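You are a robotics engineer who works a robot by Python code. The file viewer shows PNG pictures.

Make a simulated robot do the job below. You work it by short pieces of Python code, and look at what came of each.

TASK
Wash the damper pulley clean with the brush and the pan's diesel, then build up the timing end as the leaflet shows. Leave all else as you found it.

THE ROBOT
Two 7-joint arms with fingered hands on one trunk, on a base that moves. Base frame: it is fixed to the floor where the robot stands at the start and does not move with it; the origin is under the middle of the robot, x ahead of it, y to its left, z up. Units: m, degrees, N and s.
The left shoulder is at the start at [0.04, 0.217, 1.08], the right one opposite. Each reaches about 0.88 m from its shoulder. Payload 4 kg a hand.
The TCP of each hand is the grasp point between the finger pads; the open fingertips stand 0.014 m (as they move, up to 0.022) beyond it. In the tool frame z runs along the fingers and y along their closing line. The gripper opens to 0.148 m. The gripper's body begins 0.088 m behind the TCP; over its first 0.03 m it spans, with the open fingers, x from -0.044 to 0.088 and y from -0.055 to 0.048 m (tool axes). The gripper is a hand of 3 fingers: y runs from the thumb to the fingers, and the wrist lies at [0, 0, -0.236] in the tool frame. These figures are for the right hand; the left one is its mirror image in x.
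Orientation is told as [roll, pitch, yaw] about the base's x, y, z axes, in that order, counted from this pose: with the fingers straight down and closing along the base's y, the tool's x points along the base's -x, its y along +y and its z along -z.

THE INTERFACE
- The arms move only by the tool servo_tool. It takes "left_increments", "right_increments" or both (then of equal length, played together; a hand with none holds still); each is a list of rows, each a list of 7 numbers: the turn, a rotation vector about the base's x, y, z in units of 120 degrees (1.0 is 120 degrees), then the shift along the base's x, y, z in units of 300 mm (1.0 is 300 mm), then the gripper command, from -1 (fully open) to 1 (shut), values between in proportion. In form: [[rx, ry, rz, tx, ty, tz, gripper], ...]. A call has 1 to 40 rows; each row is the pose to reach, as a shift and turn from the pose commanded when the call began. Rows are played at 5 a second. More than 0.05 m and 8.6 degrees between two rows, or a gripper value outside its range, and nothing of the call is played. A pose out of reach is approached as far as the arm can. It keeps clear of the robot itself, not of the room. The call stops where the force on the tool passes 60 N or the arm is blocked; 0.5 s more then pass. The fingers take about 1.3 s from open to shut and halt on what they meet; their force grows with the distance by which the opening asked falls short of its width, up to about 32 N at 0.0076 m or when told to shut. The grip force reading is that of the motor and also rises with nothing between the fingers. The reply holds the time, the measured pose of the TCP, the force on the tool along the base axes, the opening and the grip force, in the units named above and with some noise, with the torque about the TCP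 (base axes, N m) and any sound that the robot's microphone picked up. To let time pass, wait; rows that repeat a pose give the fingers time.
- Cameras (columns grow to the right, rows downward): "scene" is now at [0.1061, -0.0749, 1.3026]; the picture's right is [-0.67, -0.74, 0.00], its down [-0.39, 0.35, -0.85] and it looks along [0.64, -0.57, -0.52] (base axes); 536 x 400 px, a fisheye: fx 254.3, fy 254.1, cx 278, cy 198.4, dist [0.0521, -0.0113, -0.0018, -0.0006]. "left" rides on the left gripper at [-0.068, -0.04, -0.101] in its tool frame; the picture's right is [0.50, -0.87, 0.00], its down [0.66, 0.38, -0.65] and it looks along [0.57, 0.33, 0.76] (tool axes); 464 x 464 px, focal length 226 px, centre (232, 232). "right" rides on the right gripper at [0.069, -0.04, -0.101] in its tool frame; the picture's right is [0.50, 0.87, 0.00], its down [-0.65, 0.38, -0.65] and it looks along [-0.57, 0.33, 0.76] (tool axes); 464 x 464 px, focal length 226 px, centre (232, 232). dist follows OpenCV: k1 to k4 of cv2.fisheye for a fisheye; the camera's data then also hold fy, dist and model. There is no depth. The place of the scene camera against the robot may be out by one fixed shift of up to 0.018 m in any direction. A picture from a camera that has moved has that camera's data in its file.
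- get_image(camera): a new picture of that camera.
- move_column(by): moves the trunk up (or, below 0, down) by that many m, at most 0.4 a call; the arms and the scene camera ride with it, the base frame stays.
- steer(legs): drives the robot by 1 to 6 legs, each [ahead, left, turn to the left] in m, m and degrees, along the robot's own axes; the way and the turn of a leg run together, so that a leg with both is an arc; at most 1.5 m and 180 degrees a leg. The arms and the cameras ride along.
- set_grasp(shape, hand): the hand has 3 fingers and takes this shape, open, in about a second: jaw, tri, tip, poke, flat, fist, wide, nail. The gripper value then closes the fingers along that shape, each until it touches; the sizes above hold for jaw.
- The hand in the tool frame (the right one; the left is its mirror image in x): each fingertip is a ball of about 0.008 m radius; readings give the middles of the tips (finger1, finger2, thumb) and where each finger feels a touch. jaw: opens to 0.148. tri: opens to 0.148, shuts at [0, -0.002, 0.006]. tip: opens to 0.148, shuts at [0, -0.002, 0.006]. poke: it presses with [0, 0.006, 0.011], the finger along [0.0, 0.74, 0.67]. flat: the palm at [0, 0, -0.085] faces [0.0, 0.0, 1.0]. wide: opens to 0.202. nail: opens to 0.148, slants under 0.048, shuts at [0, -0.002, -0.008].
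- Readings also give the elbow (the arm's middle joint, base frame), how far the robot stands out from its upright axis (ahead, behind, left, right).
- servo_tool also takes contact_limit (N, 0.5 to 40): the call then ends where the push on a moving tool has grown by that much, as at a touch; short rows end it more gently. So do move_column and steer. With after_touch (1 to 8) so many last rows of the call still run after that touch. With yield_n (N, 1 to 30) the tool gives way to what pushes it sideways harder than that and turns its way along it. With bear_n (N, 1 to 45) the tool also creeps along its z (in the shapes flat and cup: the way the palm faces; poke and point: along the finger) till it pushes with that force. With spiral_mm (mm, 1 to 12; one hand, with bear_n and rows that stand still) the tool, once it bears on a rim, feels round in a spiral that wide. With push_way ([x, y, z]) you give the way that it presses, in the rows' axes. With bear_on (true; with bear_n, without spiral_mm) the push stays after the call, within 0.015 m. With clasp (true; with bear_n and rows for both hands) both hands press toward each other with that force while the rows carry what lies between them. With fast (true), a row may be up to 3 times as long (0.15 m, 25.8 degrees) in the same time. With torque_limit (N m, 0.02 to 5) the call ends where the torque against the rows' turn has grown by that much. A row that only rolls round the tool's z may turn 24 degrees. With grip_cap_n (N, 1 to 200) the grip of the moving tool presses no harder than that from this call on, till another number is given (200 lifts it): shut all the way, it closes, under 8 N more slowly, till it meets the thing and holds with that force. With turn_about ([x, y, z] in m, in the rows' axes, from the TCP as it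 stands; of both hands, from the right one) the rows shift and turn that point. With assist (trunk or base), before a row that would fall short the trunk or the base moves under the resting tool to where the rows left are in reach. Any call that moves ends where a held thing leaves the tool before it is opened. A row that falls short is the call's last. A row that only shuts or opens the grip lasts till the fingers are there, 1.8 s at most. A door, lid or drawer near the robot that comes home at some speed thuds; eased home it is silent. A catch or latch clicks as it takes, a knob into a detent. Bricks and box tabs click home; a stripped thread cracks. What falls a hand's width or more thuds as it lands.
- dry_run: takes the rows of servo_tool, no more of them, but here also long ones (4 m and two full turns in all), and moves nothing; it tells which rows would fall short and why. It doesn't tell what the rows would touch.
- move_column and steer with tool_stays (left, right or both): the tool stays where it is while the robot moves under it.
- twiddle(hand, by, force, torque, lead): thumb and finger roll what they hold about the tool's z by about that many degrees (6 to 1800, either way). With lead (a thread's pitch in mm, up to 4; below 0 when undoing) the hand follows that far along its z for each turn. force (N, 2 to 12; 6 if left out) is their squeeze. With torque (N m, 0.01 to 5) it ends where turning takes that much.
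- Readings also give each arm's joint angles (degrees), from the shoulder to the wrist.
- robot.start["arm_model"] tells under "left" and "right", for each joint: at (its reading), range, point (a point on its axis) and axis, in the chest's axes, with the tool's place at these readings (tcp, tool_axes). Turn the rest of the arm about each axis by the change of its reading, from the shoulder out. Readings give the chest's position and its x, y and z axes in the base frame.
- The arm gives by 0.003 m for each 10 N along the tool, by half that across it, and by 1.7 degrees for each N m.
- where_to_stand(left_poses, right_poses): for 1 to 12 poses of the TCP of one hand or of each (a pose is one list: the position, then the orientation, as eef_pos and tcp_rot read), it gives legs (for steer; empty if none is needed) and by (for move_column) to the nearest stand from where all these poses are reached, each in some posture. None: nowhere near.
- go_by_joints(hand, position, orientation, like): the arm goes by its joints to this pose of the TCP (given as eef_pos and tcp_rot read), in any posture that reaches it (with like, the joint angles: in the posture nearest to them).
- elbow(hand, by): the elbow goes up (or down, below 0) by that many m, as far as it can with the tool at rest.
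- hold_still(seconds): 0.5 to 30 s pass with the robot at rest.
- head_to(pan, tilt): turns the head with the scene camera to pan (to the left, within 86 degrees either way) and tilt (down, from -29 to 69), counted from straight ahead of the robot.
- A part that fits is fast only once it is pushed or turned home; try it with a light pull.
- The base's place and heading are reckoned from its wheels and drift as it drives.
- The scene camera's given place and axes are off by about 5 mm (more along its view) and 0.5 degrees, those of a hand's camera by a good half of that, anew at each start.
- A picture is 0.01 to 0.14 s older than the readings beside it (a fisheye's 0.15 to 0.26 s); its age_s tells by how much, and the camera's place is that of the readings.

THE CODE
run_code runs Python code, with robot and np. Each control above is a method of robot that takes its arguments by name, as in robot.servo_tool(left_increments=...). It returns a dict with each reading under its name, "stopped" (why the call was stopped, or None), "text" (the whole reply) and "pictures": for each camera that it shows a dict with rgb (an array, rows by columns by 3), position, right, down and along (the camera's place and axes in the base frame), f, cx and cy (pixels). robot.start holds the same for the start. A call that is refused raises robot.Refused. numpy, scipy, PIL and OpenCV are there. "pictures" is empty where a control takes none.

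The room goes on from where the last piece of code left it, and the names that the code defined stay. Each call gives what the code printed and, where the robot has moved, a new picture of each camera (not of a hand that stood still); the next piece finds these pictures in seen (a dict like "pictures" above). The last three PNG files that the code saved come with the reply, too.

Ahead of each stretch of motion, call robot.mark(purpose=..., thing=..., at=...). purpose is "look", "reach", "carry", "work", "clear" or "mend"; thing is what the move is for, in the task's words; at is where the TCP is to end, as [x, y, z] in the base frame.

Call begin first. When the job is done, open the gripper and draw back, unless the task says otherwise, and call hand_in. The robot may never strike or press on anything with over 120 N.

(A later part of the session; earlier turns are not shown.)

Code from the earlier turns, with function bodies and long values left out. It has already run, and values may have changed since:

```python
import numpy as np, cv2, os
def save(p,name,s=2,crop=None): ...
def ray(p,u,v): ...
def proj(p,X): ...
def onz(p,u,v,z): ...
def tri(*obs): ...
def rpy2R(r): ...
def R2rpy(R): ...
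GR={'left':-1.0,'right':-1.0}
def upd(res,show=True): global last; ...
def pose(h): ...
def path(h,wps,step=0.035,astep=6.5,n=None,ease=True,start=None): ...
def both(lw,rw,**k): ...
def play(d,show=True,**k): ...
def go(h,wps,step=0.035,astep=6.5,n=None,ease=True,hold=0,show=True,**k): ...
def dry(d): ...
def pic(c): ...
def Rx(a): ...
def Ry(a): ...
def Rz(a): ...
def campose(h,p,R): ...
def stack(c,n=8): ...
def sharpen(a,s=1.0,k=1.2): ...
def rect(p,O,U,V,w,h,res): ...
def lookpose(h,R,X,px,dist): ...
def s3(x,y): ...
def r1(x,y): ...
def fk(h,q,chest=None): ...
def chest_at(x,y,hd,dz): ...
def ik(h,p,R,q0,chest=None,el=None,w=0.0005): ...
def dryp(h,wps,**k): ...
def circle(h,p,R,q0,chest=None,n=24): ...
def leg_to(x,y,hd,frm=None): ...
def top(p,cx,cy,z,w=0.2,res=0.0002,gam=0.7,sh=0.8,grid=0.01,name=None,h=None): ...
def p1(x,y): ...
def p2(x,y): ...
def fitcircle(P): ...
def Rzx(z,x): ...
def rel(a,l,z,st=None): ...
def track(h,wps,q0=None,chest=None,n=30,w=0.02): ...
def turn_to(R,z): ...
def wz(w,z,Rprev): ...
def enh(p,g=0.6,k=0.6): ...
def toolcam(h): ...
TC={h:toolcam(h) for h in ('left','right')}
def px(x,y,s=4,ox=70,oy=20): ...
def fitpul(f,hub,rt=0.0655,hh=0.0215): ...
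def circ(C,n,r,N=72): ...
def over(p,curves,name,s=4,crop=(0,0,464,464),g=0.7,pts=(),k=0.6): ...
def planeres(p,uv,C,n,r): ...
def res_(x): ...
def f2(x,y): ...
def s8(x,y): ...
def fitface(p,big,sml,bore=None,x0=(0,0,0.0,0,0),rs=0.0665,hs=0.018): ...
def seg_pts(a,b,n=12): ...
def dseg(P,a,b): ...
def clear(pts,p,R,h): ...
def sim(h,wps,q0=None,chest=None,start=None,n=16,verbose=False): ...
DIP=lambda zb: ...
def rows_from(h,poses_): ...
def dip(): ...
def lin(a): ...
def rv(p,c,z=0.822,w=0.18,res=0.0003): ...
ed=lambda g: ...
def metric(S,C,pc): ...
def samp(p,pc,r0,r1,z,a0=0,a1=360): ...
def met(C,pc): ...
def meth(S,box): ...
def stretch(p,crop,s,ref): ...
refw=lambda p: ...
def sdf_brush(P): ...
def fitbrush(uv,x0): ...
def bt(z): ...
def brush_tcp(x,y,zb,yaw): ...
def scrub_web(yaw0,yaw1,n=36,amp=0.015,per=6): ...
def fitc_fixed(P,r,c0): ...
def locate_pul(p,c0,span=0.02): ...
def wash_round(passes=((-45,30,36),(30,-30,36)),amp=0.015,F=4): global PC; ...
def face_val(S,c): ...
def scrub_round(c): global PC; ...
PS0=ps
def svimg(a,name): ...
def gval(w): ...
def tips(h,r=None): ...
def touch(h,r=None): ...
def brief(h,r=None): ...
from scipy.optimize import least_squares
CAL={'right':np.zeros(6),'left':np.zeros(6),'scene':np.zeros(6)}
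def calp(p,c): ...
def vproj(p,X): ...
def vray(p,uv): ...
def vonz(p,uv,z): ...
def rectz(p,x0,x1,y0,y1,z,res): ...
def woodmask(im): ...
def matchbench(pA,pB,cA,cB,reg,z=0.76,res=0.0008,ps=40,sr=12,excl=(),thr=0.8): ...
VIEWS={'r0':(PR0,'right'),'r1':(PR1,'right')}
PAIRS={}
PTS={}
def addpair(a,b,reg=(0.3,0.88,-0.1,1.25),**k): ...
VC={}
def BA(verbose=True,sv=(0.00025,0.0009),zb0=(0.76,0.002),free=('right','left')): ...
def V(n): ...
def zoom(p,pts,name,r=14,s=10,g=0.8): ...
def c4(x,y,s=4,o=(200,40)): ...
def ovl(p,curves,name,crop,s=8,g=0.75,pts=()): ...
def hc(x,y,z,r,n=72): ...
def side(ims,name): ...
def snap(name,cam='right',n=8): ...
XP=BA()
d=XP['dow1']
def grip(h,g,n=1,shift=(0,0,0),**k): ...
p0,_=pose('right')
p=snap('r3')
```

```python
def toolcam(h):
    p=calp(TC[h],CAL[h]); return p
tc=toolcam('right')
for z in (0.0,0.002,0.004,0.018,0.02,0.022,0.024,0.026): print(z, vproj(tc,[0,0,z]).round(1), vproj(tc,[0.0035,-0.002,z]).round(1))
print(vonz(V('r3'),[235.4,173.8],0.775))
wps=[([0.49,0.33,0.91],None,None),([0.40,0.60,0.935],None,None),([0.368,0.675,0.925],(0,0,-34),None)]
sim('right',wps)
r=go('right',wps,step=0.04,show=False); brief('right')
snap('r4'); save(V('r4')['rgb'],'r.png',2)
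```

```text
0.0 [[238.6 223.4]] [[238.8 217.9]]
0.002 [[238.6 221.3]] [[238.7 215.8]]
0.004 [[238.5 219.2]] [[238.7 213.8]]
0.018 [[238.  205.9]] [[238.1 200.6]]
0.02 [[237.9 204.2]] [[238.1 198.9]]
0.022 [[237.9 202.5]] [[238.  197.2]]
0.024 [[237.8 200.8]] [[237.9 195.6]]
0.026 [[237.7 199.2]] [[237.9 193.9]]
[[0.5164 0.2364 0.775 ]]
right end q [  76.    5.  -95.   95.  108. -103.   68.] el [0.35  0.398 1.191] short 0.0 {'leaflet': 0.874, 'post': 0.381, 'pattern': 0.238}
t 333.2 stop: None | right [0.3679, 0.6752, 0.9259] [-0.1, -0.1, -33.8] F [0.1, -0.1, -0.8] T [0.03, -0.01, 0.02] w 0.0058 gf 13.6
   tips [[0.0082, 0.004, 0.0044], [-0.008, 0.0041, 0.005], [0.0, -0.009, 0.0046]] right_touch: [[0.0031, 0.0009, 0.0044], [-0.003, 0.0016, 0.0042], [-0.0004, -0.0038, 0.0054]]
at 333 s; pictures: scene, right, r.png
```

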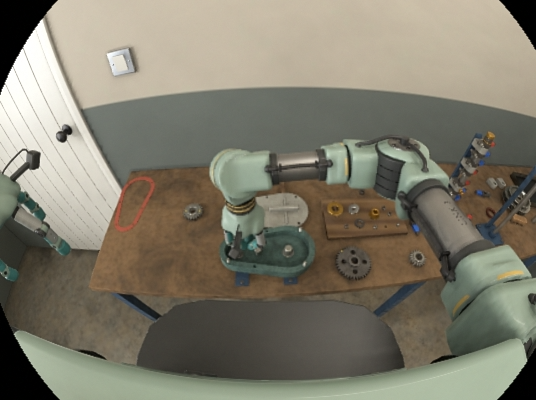

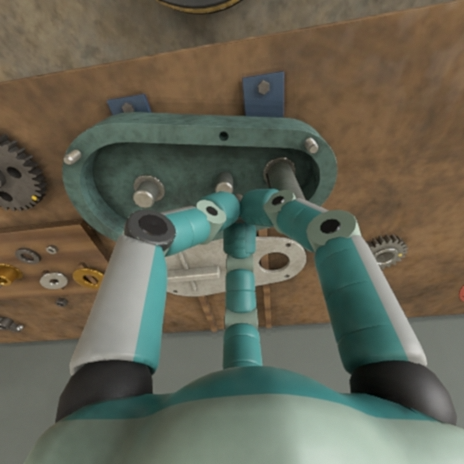

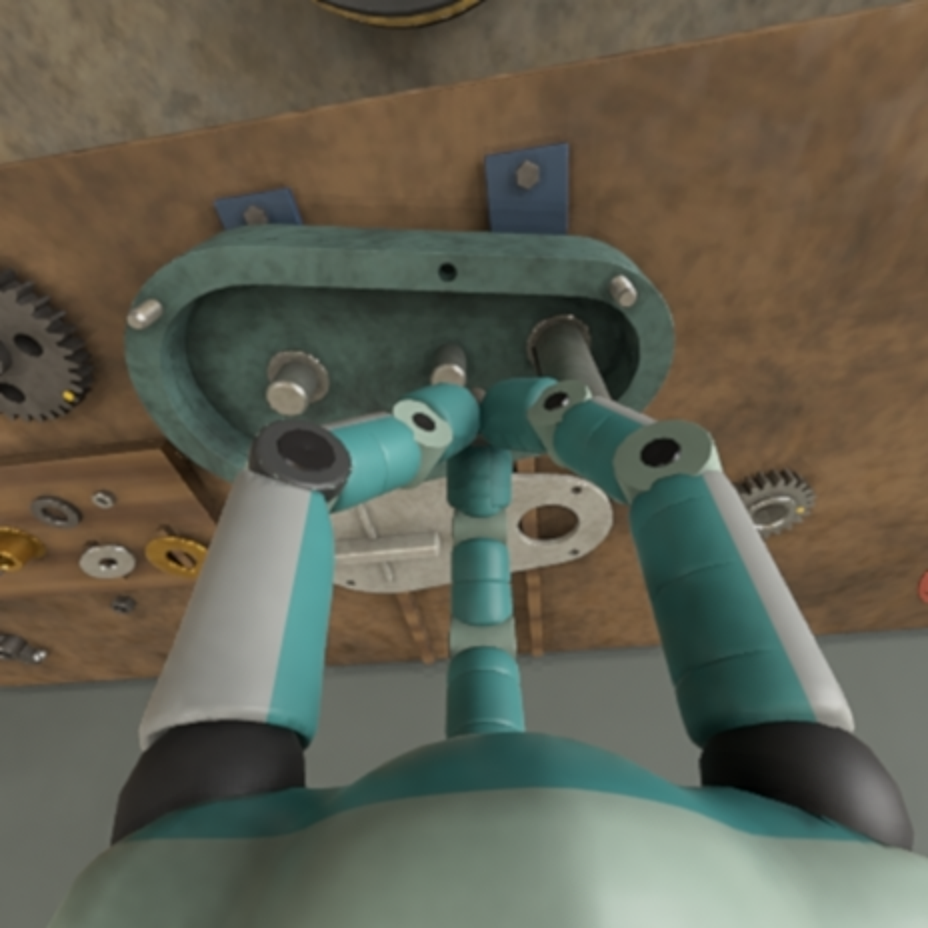

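```python
VIEWS['s0']=(PS0,'scene')
EXC=[(0.47,0.66,0.15,0.46),(0.5,0.9,0.585,0.62),(0.5,0.9,0.71,0.75)]
print(addpair('r4','r0'),addpair('r4','r1'),addpair('r3','r1'),addpair('r3','r2'))
print(addpair('s0','r4',res=0.0015,ps=28,sr=16,thr=0.7),addpair('s0','r0',res=0.0015,ps=28,sr=16,thr=0.7))
g4={'hN':(447.5,271.5),'bolt1':(528,175),'bolt2':(255,216),'cam':(286,397),'stud1':(138,320),'stud2':(627,297),'cvh1':(577,490),'cvh2':(575,552),'nutA':(104,500)}
g4={k:c4(*v,s=2,o=(0,0)) for k,v in g4.items()}
gs={'hN':(392,691),'bolt1':(287,817),'bolt2':(675,806),'cam':(663,544),'stud1':(787,672),'stud2':(172,646),'cvh1':(235,328),'cvh2':(244,186)}
gs={k:c4(*v,s=8,o=(205,180)) for k,v in gs.items()}
zoom(VIEWS['r4'][0],list(g4.values()),'a.png',r=14,s=10); zoom(PS0,list(gs.values()),'b.png',r=9,s=15)
```

```text
80 61 80 80
62 29
at 333 s; pictures: a.png, b.png
```

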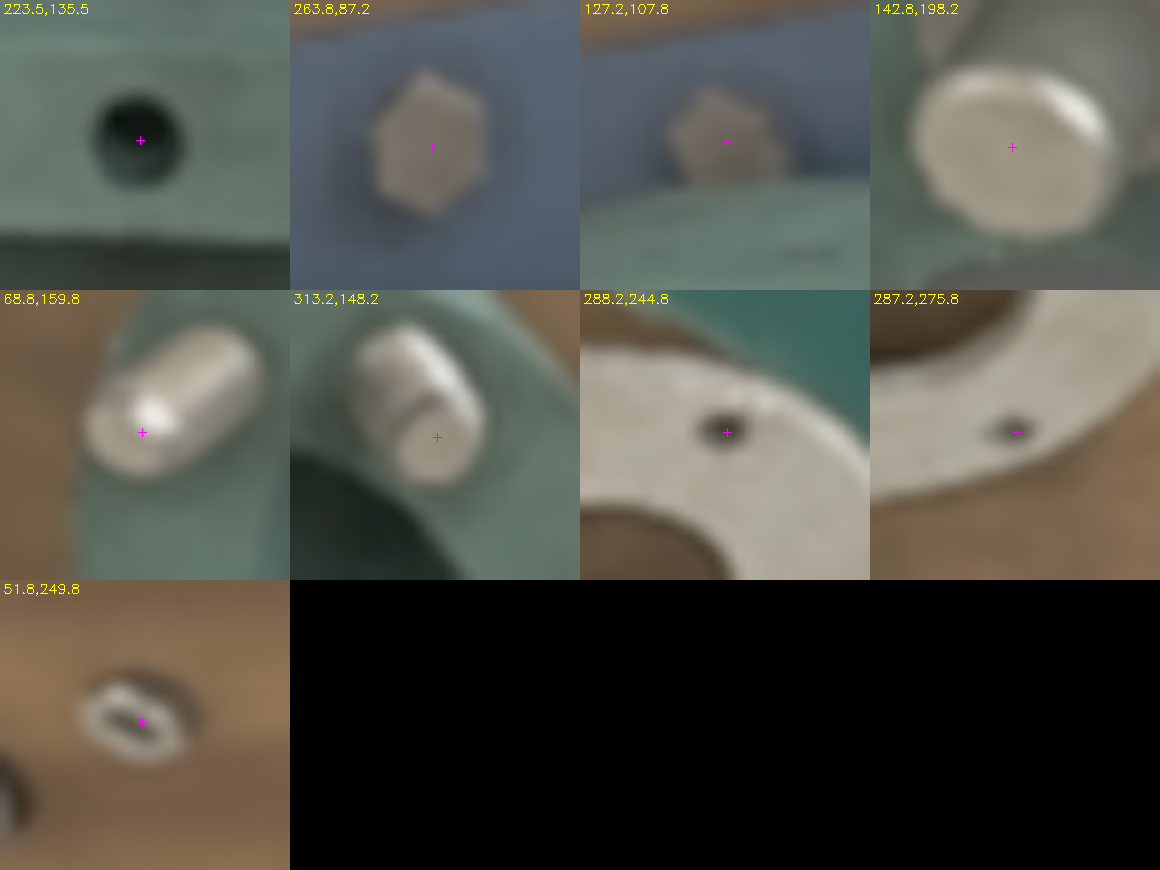

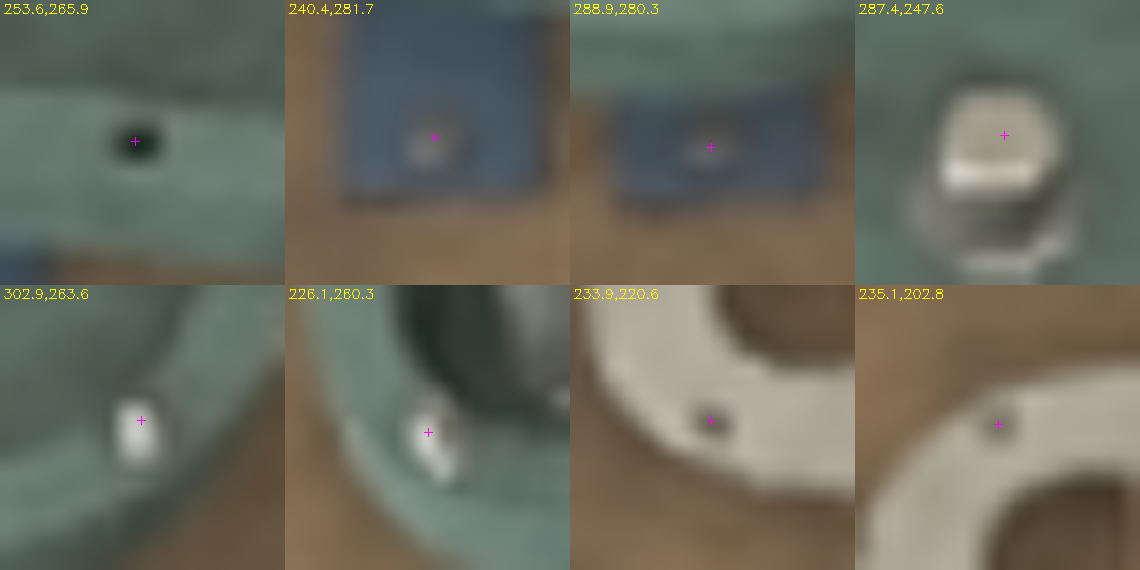

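```python
e4={'hN':(-.1,.2),'bolt1':(-.3,-.3),'cam':(0.1,0.8),'cvh1':(-.3,-.1),'cvh2':(-.3,-.2),'stud2':(0,.5)}
es={'hN':(.1,.1),'bolt1':(-.2,.5),'cam':(-.3,.2),'cvh1':(0,.1),'cvh2':(0,0),'stud2':(0,-.6)}
for k in e4: PTS[k]={'r4':np.add(g4[k],e4[k]),'s0':np.add(gs[k],es[k])}
PTS['nutA']['r4']=np.array([50.9,249.9])
import time; t0=time.time()
XP=BA(zb0=(0.76,0.0007)); print(time.time()-t0)
for n_ in VC: print(n_,np.round(VC[n_][:3]*1000,2),np.round(np.degrees(VC[n_][3:]),2))
```

```text
right t mm [-3.39 -0.25 -3.44] ± [0.46 0.67 0.69] r deg [0.15 0.03 0.09] ± [0.06 0.06 0.06]
scene t mm [11.01  8.61 -3.18] ± [1.4  1.46 1.08] r deg [0.02 0.33 0.  ] ± [0.11 0.1  0.08]
zb 0.7599 ± 0.0007 rms 0.42 n 2595
   nutA [0.5147 0.3801 0.7817] ± [0.6 0.5 0.8]
   nutB [0.5122 0.2785 0.7816] ± [0.8 0.6 1.3]
   nutC [0.5671 0.2113 0.7819] ± [1.3 0.7 1.5]
   nutD [0.5941 0.2273 0.7822] ± [1.7 0.7 2. ]
   dow1 [0.5165 0.2375 0.7863] ± [0.9 0.6 1.3]
   dow2 [0.5189 0.1928 0.787 ] ± [1.3 1.  2.3]
   bush [0.5648 0.2716 0.7943] ± [1.  0.6 1.1]
   pnut [0.6813 0.2899 0.7688] ± [1.4 0.7 1.1]
   hN [0.3494 0.6654 0.826 ] ± [1.8 0.6 5.1]
   bolt1 [0.3248 0.7062 0.7631] ± [1.1 0.8 5. ]
   cam [0.4088 0.5738 0.8245] ± [1.6 1.2 2.5]
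   cvh1 [0.5329 0.7469 0.7774] ± [5.2 1.6 5.6]
   cvh2 [0.6089 0.7522 0.7771] ± [4.6 1.3 4. ]
   stud2 [0.3646 0.7438 0.8298] ± [3.4 2.7 8.3]
3.326421022415161
r0 [ 0.   -0.08  0.04] [-0.01 -0.07  0.03]
r1 [-0.14  0.41 -0.25] [-0.13  0.03 -0.02]
r2 [-0.18  0.04  0.21] [ 0.09  0.04 -0.03]
r3 [ 0.26 -0.01 -0.36] [-0.03  0.05 -0.03]
r4 [ 0.05 -0.32  0.32] [ 0.06 -0.07  0.05]
s0 [ 0.01  0.   -0.  ] [0. 0. 0.]
at 333 s; pictures: none, as the robot has not moved
```

```python
robot.mark(purpose="carry",thing="dowel",at=[0.3494,0.6654,0.845])
r=go('right',[([0.3494,0.6654,0.872],(0,0,-34),None)],step=0.025,show=False); brief('right')
snap('r5'); save(V('r5')['rgb'],'r.png',2)
ks=['hN','bolt1','cam','stud2','cvh1','cvh2']
zoom(V('r5'),[vproj(V('r5'),XP[k])[0] for k in ks],'a.png',r=18,s=8)
```

```text
t 334.7 stop: None | right [0.3479, 0.6652, 0.8719] [-0.1, -0.1, -33.8] F [0.1, -0.3, 0.1] T [0.0, 0.0, -0.01] w 0.005 gf 13.8
   tips [[0.0082, 0.004, 0.0044], [-0.008, 0.0041, 0.005], [-0.0001, -0.0084, 0.006]] right_touch: [[0.0027, 0.001, 0.0054], [-0.0038, 0.0023, 0.0047], [0.0002, -0.0041, 0.0056]]
at 335 s; pictures: scene, right, r.png, a.png
```

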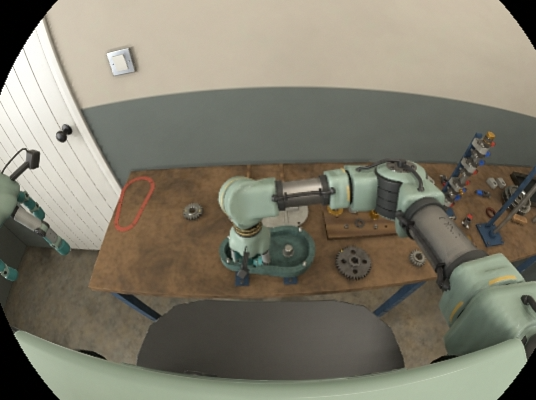

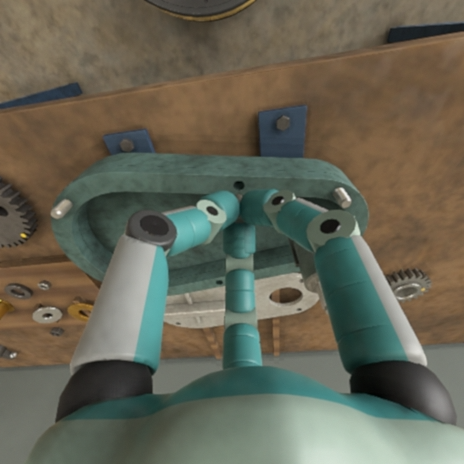

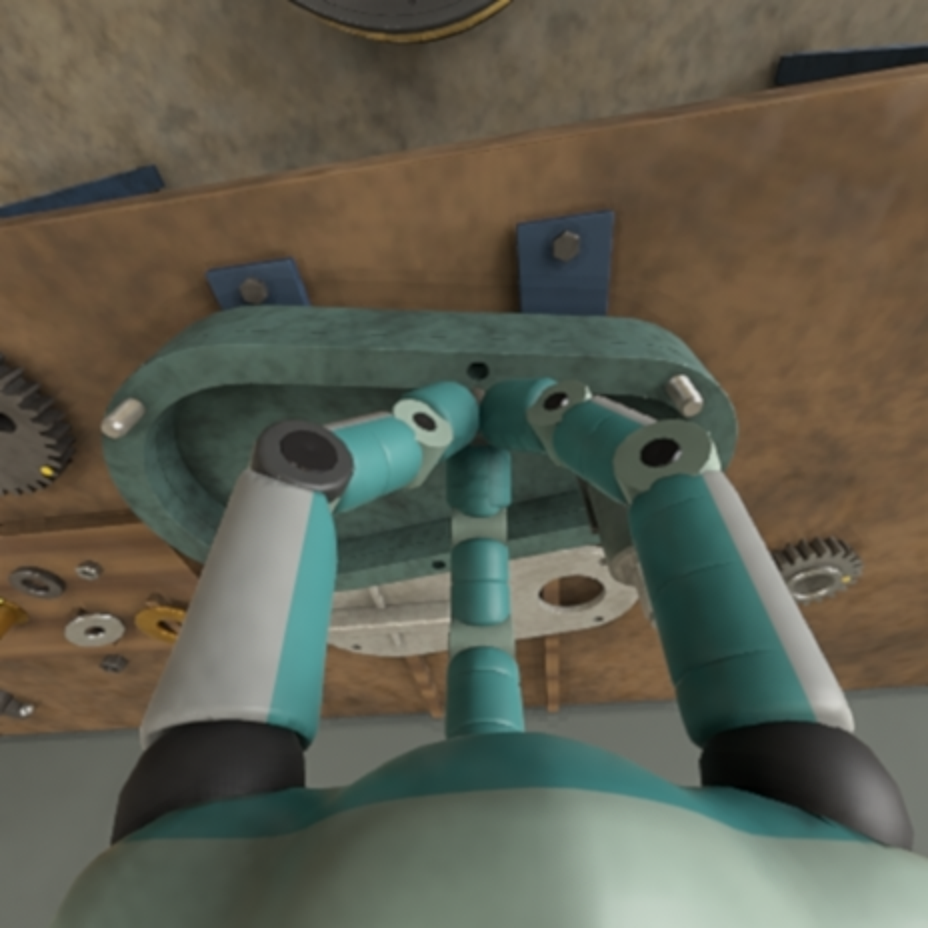

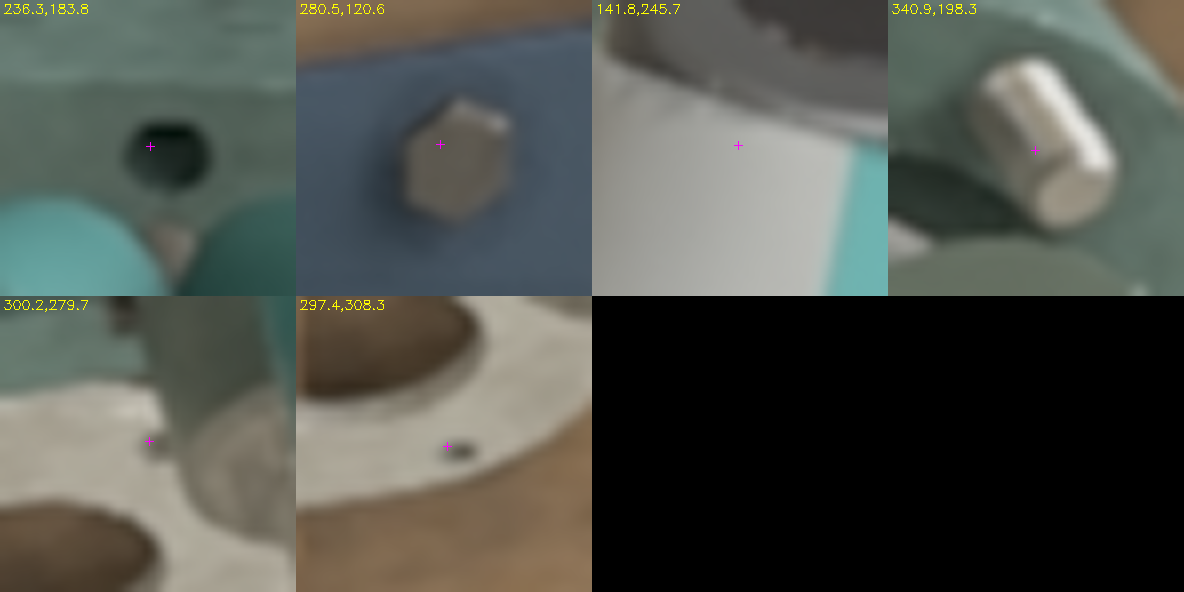

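```python
PTS['hN']['r5']=np.array([238.5,185.0]); PTS['bolt1']['r5']=np.array([282.6,122.7]); PTS['stud2']['r5']=np.array([345.6,203.5]); PTS['cvh2']['r5']=np.array([298.9,309.0])
PTS['hF']={'r5':np.array([219.0,282.0]),'s0':np.array(c4(486,411,8,(205,180)))}
print(addpair('r5','r4'),addpair('r5','r0'))
SV=(0.0005,0.002)
XP=BA(zb0=(0.76,0.0007),sv=SV)
for n_ in VC: print(n_,np.round(VC[n_][:3]*1000,2),np.round(np.degrees(VC[n_][3:]),2))
def toolpose(n):
    # corrected pose of the tool at view n
    p=V(n); h=VIEWS[n][1]; t=toolcam(h)
    Rc=np.array([p['right'],p['down'],p['along']]).T; Rt=np.array([t['right'],t['down'],t['along']]).T
    R=Rc@Rt.T; return p['position']-R@t['position'],R
tp,tR=toolpose('r5'); print(tp,R2rpy(tR), 'hole in tool',tR.T@(XP['hN']-tp),'base',XP['hN']-tp)
```

```text
80 80
right t mm [-3.26 -0.72 -3.53] ± [0.73 0.81 0.84] r deg [0.15 0.   0.11] ± [0.07 0.08 0.08]
scene t mm [10.01  7.73 -2.94] ± [1.56 1.68 1.44] r deg [-0.05  0.36  0.01] ± [0.15 0.14 0.13]
zb 0.7599 ± 0.0007 rms 0.39 n 3253
   nutA [0.5144 0.3805 0.7816] ± [0.9 0.8 0.8]
   nutB [0.5118 0.2787 0.7814] ± [1.  0.9 1.3]
   nutC [0.5667 0.2116 0.7819] ± [1.5 1.  1.5]
   nutD [0.5938 0.2275 0.7821] ± [1.8 1.  2. ]
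   dow1 [0.5162 0.2378 0.7862] ± [1.1 0.9 1.3]
   dow2 [0.5186 0.193  0.7868] ± [1.4 1.2 2.3]
   bush [0.5645 0.2719 0.7942] ± [1.2 0.9 1.1]
   pnut [0.6807 0.2902 0.7688] ± [1.6 1.  1.1]
   hN [0.3495 0.666  0.825 ] ± [1.2 0.8 1.9]
   bolt1 [0.3241 0.7063 0.7676] ± [1.1 0.9 3. ]
   cam [0.409  0.5742 0.8237] ± [1.7 1.3 2.5]
   cvh1 [0.5328 0.7474 0.777 ] ± [5.2 1.7 5.5]
   cvh2 [0.6086 0.7525 0.777 ] ± [3.  1.2 2.1]
   stud2 [0.3598 0.7404 0.8418] ± [1.1 1.  1.5]
   hF [0.4649 0.6391 0.8252] ± [2.5 0.9 2. ]
r0 [ 0.03 -0.13 -0.09] [-0.03 -0.08 -0.02]
r1 [-0.22  0.6  -0.42] [-0.11  0.1  -0.03]
r2 [-0.2   0.26  0.03] [ 0.1   0.11 -0.04]
r3 [ 0.28  0.1  -0.52] [-0.03  0.1  -0.05]
r4 [ 0.77 -0.16  0.57] [ 0.06 -0.1   0.05]
s0 [ 0.02  0.02 -0.01] [-0.    0.02  0.  ]
r5 [-0.72 -0.76  0.34] [ 0.04 -0.13  0.14]
[0.3489 0.6647 0.8719] [ -0.2027   0.0405 -33.9042] hole in tool [0.0002 0.0016 0.0469] base [ 0.0006  0.0013 -0.0469]
at 335 s; pictures: none, as the robot has not moved
```

```python
def mv(h,d,turn=0,g=None,step=0.004,astep=4,hold=0,**k):
    d=np.array(d,float); n=max(1,int(np.ceil(max(np.linalg.norm(d)/step,abs(turn)/astep))))
    g0=GR[h]; g=g0 if g is None else g
    rows=[[0,0,turn/120*(i+1)/n,*(d/0.3*(i+1)/n),g0+(g-g0)*(i+1)/n] for i in range(n)]
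    rows+= [rows[-1]]*hold
    r=robot.servo_tool(**{h+'_increments':rows},**k); GR[h]=g; upd(r,False); return r
def mvs(h,wps,step=0.004,astep=4,hold=0,**k):
    # wps: list of (shift, turn_deg, grip or None[, step]) relative to the commanded pose at the start
    rows=[]; d0=np.zeros(3); t0=0; g0=GR[h]
    for w in wps:
        d,t,g=np.array(w[0],float),w[1],w[2]; g=g0 if g is None else g; st=w[3] if len(w)>3 else step
        n=max(1,int(np.ceil(max(np.linalg.norm(d-d0)/st,abs(t-t0)/astep)-1e-6)))
        for i in range(n):
            s=(i+1)/n; rows.append([0,0,(t0+(t-t0)*s)/120,*((d0+(d-d0)*s)/0.3),g0+(g-g0)*s])
        d0,t0,g0=d,t,g
    rows+=[rows[-1]]*hold
    r=robot.servo_tool(**{h+'_increments':rows},**k); GR[h]=g0; upd(r,False); return r
r=mvs('right',[((0.0005,0.0004,-0.015),0,None,0.005),((0.0005,0.0004,-0.033),0,None,0.002)],contact_limit=3); brief('right')
p=stack('right',4); ovl(calp(p,CAL['right']),[hc(*XP['hN'],0.004,36)],'a.png',(190,160,290,250),8)
```

```text
t 337.2 stop: stopped in row 10 (right hand): the force on the tool changed by as much as was asked; the commanded pose now lies on the row's line, as far along as the tool got | right [0.3501, 0.6666, 0.8494] [-0.1, -0.1, -33.8] F [0.9, 0.1, -0.2] T [0.0, -0.01, 0.01] w 0.005 gf 14.0
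   tips [[0.0082, 0.004, 0.0044], [-0.008, 0.0041, 0.005], [-0.0003, -0.0092, 0.005]] right_touch: [[0.0033, 0.0007, 0.0048], [-0.0041, 0.0006, 0.0054], [0.0004, -0.0043, 0.0052]]
   | stopped in row 10 (right hand): the force on the tool changed by as much as was asked; the commanded pose now lies on the row's line, as far along as the tool got
at 337 s; pictures: scene, right, a.png
```

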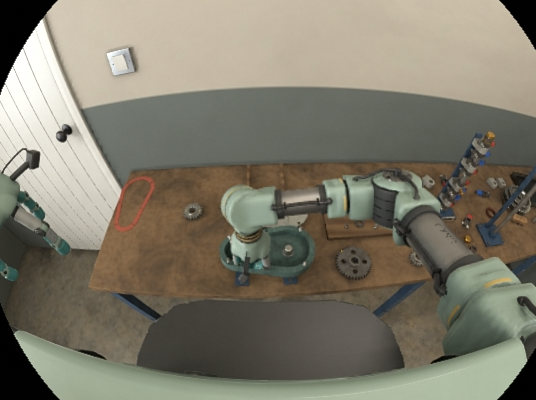

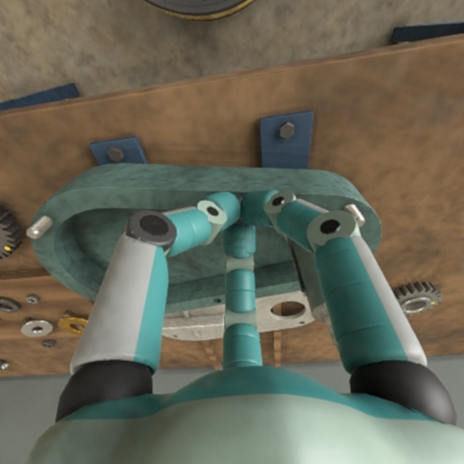

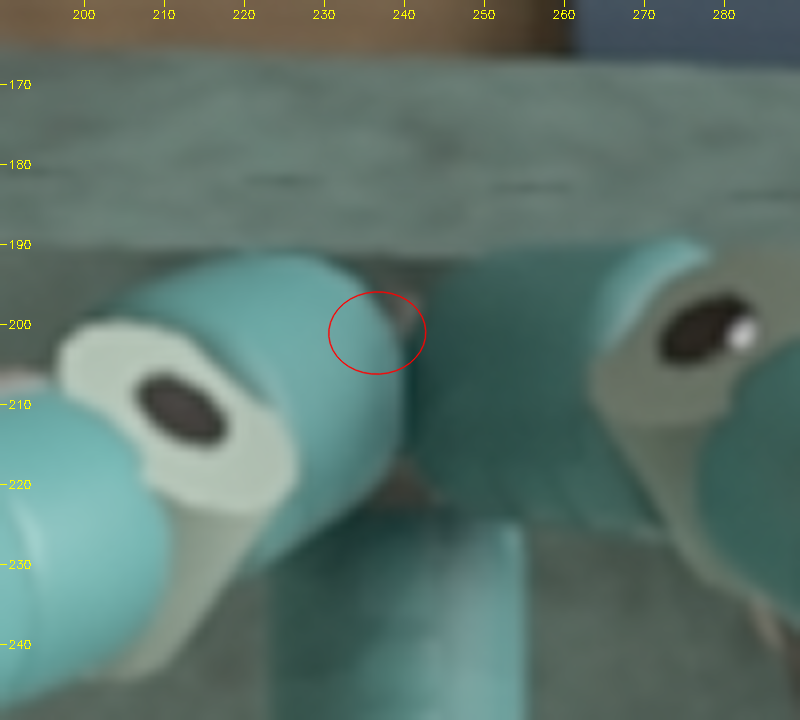

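```python
def reg(name,refs,cam='right',n=8,verbose=False,**k):
    if name not in VIEWS: snap(name,cam,n)
    ns=[addpair(name,b,**k) for b in refs]
    # solve only this view's correction
    p,c=VIEWS[name]
    def f(x):
        C=calp(p,CAL[c]+x); R_=[]
        for b in refs:
            if (name,b) not in PAIRS: continue
            m=PAIRS[(name,b)]; Xb=vonz(V(b),m[:,2:4],ZB); R_.append(((vproj(C,Xb)-m[:,0:2])/0.35/np.sqrt(max(1,len(m)/25))).ravel())
        R_.append(x/np.repeat(SV,3)); return np.concatenate(R_)
    s=least_squares(f,np.zeros(6),loss='soft_l1',f_scale=2,x_scale=0.001); VC[name]=s.x
    print(name,'matches',ns,'corr mm',np.round(s.x[:3]*1000,2),'deg',np.round(np.degrees(s.x[3:]),2),'rms',np.round(np.sqrt(np.mean(s.fun**2)),2))
    return toolpose(name)
ZB=0.7599
tp,tR=reg('r6',['r5','r4']); print(tp,R2rpy(tR),'hole in tool',tR.T@(XP['hN']-tp),'base',XP['hN']-tp)
side([ovl(V('r3'),[],None,(215,180,265,235),10),ovl(V('r5'),[hc(*XP['hN'],0.004,36)],None,(215,180,265,235),10),ovl(V('r6'),[hc(*XP['hN'],0.004,36)],None,(215,180,265,235),10)],'a.png')
```

```text
r6 matches [80, 80] corr mm [-0.35  0.07 -0.79] deg [-0.04 -0.09  0.06] rms 0.25
[0.3498 0.6658 0.8486] [ -0.1881  -0.0204 -33.8848] hole in tool [0.0004 0.0001 0.0237] base [-0.0003  0.0002 -0.0237]
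at 337 s; pictures: a.png
```

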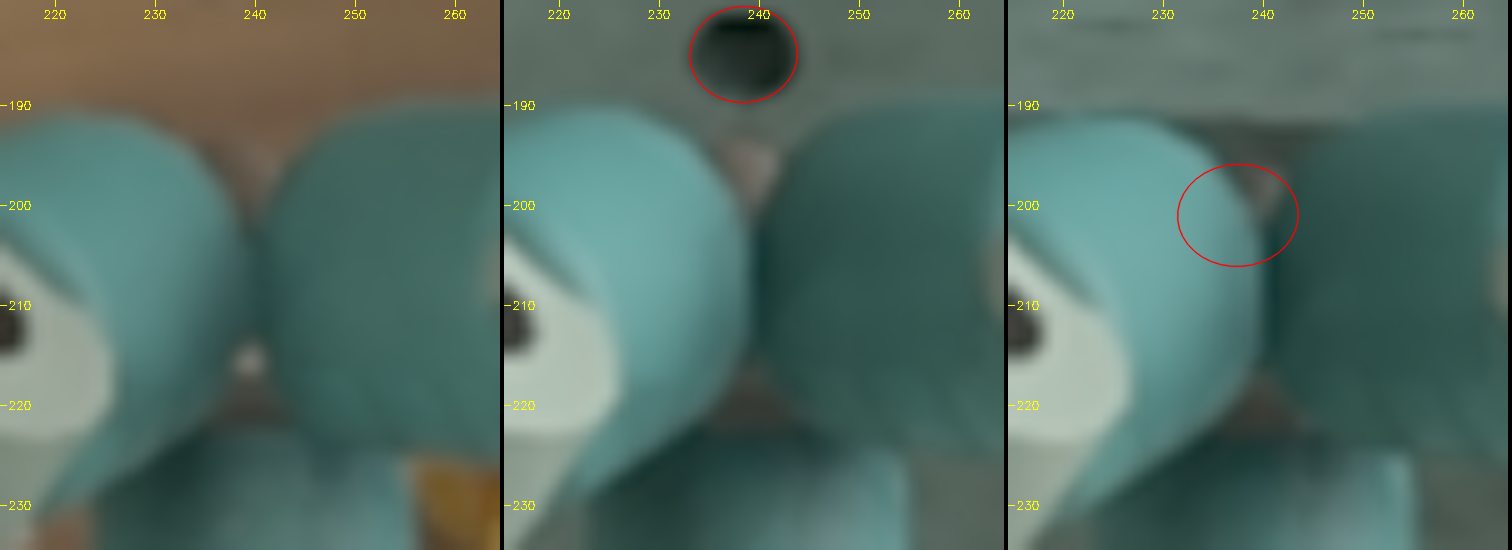

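```python
robot.mark(purpose="work",thing="dowel",at=[0.3497,0.6652,0.840])
r=mv('right',(-0.0001,-0.0012,0.0))
r=robot.servo_tool(right_increments=[[0,0,0,0,0,0,1.0]]*5,bear_n=9,spiral_mm=3); upd(r,False); brief('right')
p=stack('right',4); ovl(calp(p,CAL['right']),[hc(*XP['hN'],0.004,36)],'a.png',(190,160,290,250),8)
```

```text
t 354.9 stop: None | right [0.3494, 0.6661, 0.8432] [-0.8, -0.1, -33.9] F [-0.7, -1.1, 5.3] T [-0.02, -0.03, -0.05] w 0.0063 gf 14.3
   tips [[0.0069, 0.0036, 0.0055], [-0.008, 0.0041, 0.005], [-0.0003, -0.0092, 0.005]] right_touch: [[0.0031, 0.0014, 0.0045], [-0.0039, 0.0023, 0.0048], [-0.0001, -0.0046, 0.005]]
   | the right tool went since the first touch: [0.0002, 0.0014, -0.0028]
at 355 s; pictures: scene, right, a.png
```

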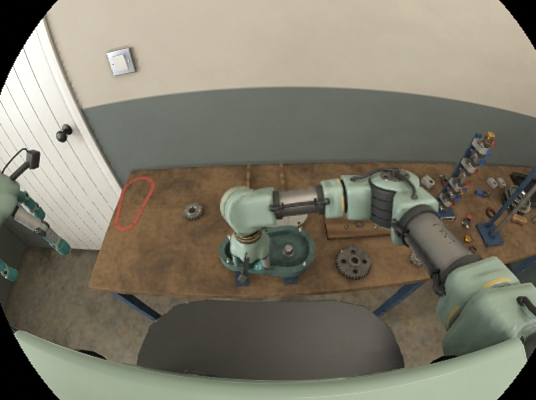

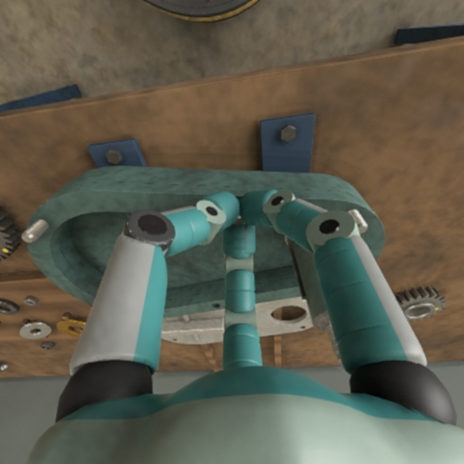

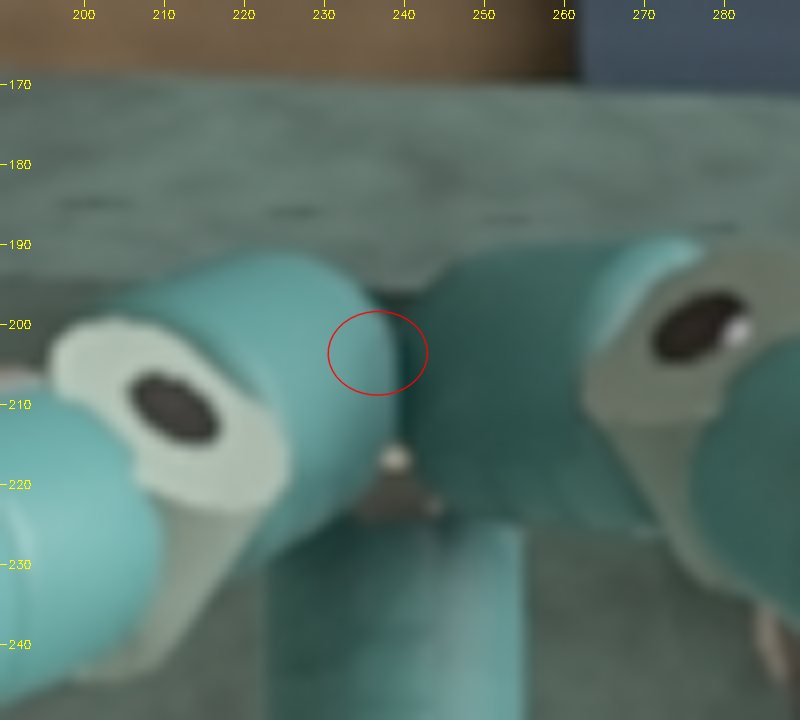

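```python
r=mv('right',(0,0,-0.006),step=0.001,contact_limit=12,hold=2); brief('right')
snap('r7'); tp,tR=reg('r7',['r5','r4']); print(tp,'hole in tool',tR.T@(XP['hN']-tp))
side([ovl(V('r3'),[],None,(215,180,265,235),10),ovl(V('r7'),[hc(*XP['hN'],0.004,36)],None,(215,180,265,235),10)],'a.png')
```

```text
t 357.2 stop: None | right [0.3505, 0.6669, 0.8418] [-0.7, -0.1, -33.7] F [-1.7, -2.3, 15.8] T [-0.01, 0.02, 0.04] w 0.0072 gf 14.2
   tips [[0.0061, 0.0035, 0.0051], [-0.008, 0.0041, 0.005], [-0.0003, -0.0092, 0.005]] right_touch: [[0.0029, 0.0008, 0.0028], [-0.004, 0.0016, 0.005], [-0.0001, -0.0037, 0.0049]]
r7 matches [80, 80] corr mm [-0.04  0.13 -1.07] deg [-0.03 -0.12  0.08] rms 0.3
[0.3503 0.6664 0.8424] hole in tool [ 0.0004 -0.0005  0.0175]
at 357 s; pictures: scene, a.png
```

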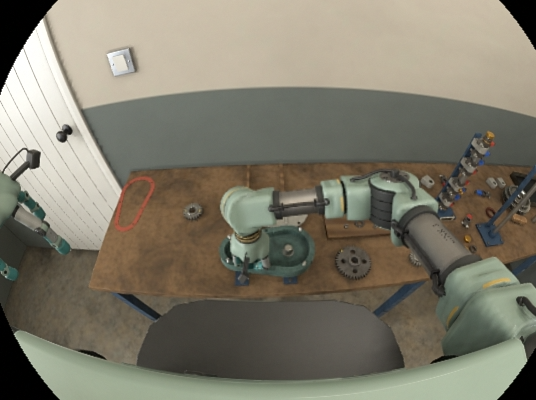

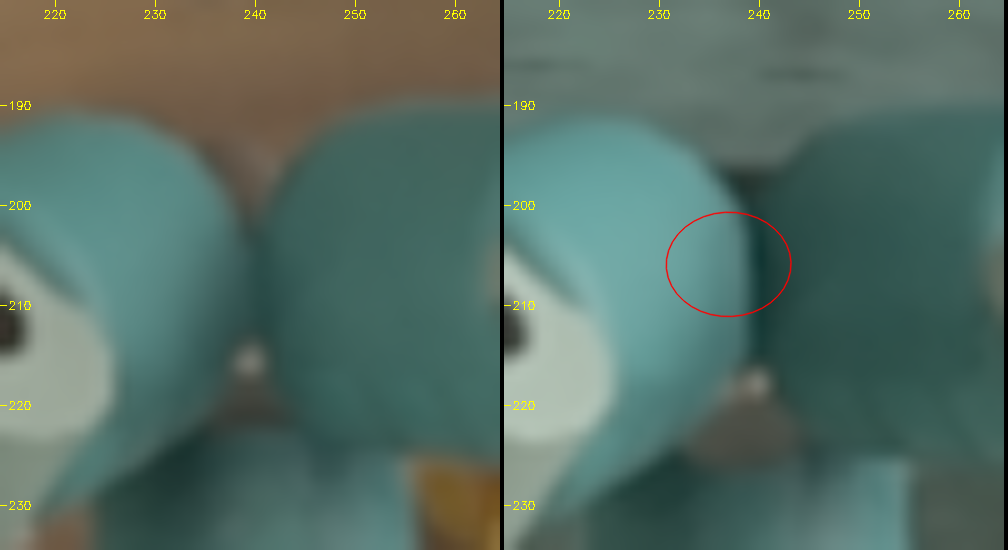

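```python
r=mvs('right',[((0,0,0.005),0,gval(0.012),0.005),((-0.0005,-0.0008,0.022),0,gval(0.018),0.009)],hold=1); brief('right')
snap('r8'); tp,tR=reg('r8',['r5','r4']); print(tp,'hole in tool',tR.T@(XP['hN']-tp))
h=XP['hN']
ovl(V('r8'),[hc(*h,0.004,36),hc(h[0],h[1],h[2]+0.012,0.004,36),hc(h[0],h[1],h[2]+0.016,0.004,36)],'a.png',(205,175,275,240),12)
```

```text
t 358.6 stop: None | right [0.3485, 0.6672, 0.8576] [-0.8, -0.1, -33.9] F [-0.4, 0.7, -0.4] T [-0.02, 0.02, 0.01] w 0.0175 gf 0.1
   tips [[0.0142, 0.0077, 0.0054], [-0.0137, 0.0076, 0.0058], [-0.0005, -0.0161, 0.0055]] right no touch
r8 matches [80, 80] corr mm [ 0.62 -0.46 -0.97] deg [ 0.12 -0.02 -0.01] rms 0.33
[0.3488 0.6663 0.8579] hole in tool [-0.0008  0.0007  0.0329]
at 359 s; pictures: scene, right, a.png
```

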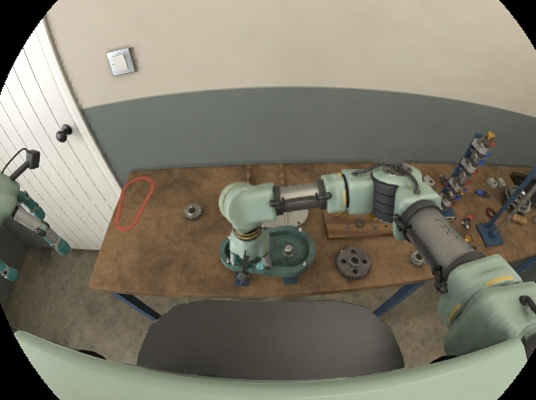

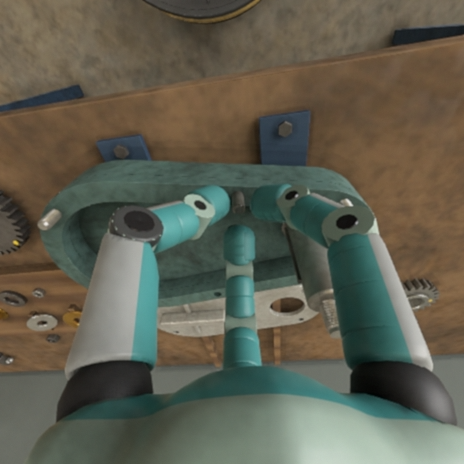

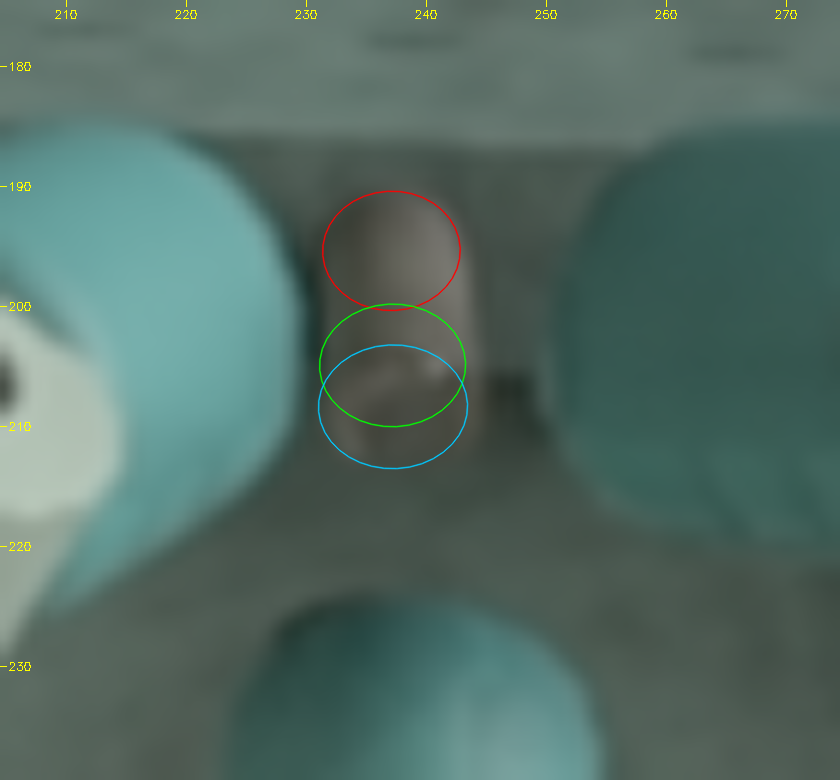

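```python
r=mvs('right',[((0.0007,0.0,0.002),0,1.0)],hold=2,grip_cap_n=200); brief('right')
r=mv('right',(0,0,-0.024),step=0.002,contact_limit=30,hold=1); brief('right')
snap('r9'); tp,tR=reg('r9',['r5','r4']); print(tp,'hole in tool',tR.T@(XP['hN']-tp))
side([ovl(V('r9'),[hc(*XP['hN'],0.004,36)],None,(205,180,275,245),10)],'a.png')
```

```text
t 359.9 stop: None | right [0.3501, 0.6669, 0.8615] [-0.8, -0.1, -33.9] F [-0.7, 0.1, 0.1] T [-0.03, -0.01, 0.01] w 0.0 gf 28.8
   tips [[0.0075, 0.0036, 0.0059], [-0.0057, 0.004, 0.0072], [-0.0001, -0.0079, 0.0075]] right no touch
t 363.2 stop: stopped in row 13 (right hand): the force on the tool changed by as much as was asked; the commanded pose now lies on the row's line, as far along as the tool got | right [0.3523, 0.6669, 0.8512] [-0.8, -0.2, -33.8] F [-1.5, -0.1, 5.3] T [-0.04, 0.06, 0.0] w 0.0 gf 8.0
   tips [[0.0062, 0.005, 0.0061], [-0.0064, 0.0057, 0.0074], [0.0008, -0.0052, 0.0062]] right_touch: [-, -, [0.0004, -0.0021, 0.0094]]
   | heard: snap
   | stopped in row 13 (right hand): the force on the tool changed by as much as was asked; the commanded pose now lies on the row's line, as far along as the tool got
r9 matches [80, 80] corr mm [ 0.   -0.73  0.12] deg [ 0.15 -0.08  0.02] rms 0.26
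[0.3517 0.6668 0.8515] hole in tool [ 0.0014 -0.0015  0.0266]
at 363 s; pictures: scene, right, a.png
```

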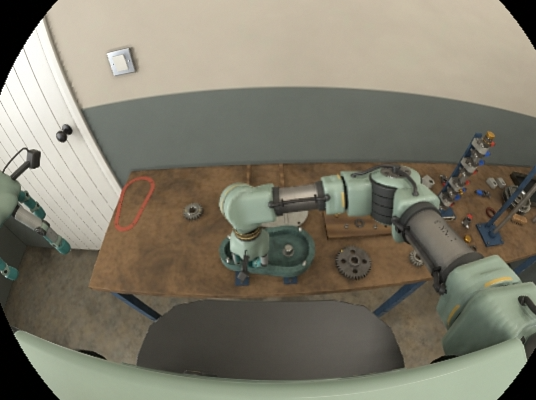

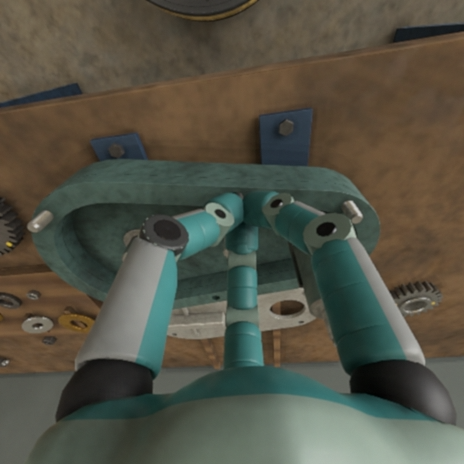

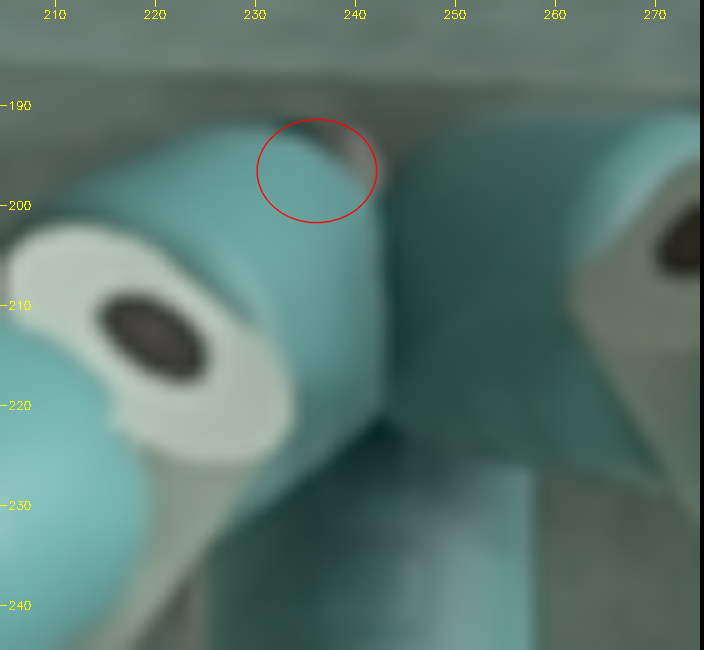

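```python
robot.mark(purpose="clear",thing="dowel",at=[0.352,0.665,0.875])
r=mvs('right',[((0,0,0.008),0,None,0.008),((0.0,-0.002,0.024),0,gval(0.022),0.008)],hold=1); brief('right')
tp,tR=reg('r10',['r5','r4']); h=XP['hN']
ovl(V('r10'),[hc(*h,0.004,36),hc(h[0],h[1],h[2]+0.012,0.004,36)],'a.png',(205,155,275,220),12)
```

```text
t 364.5 stop: None | right [0.3518, 0.6645, 0.873] [-0.6, -0.3, -33.7] F [-0.2, -0.3, 0.0] T [0.01, -0.01, 0.0] w 0.0219 gf 0.1
   tips [[0.0148, 0.0082, 0.006], [-0.0161, 0.0099, 0.0056], [0.0002, -0.019, 0.0064]] right no touch
r10 matches [80, 80] corr mm [-0.89 -0.71  0.1 ] deg [ 0.1  -0.08 -0.  ] rms 0.23
at 364 s; pictures: scene, right, a.png
```

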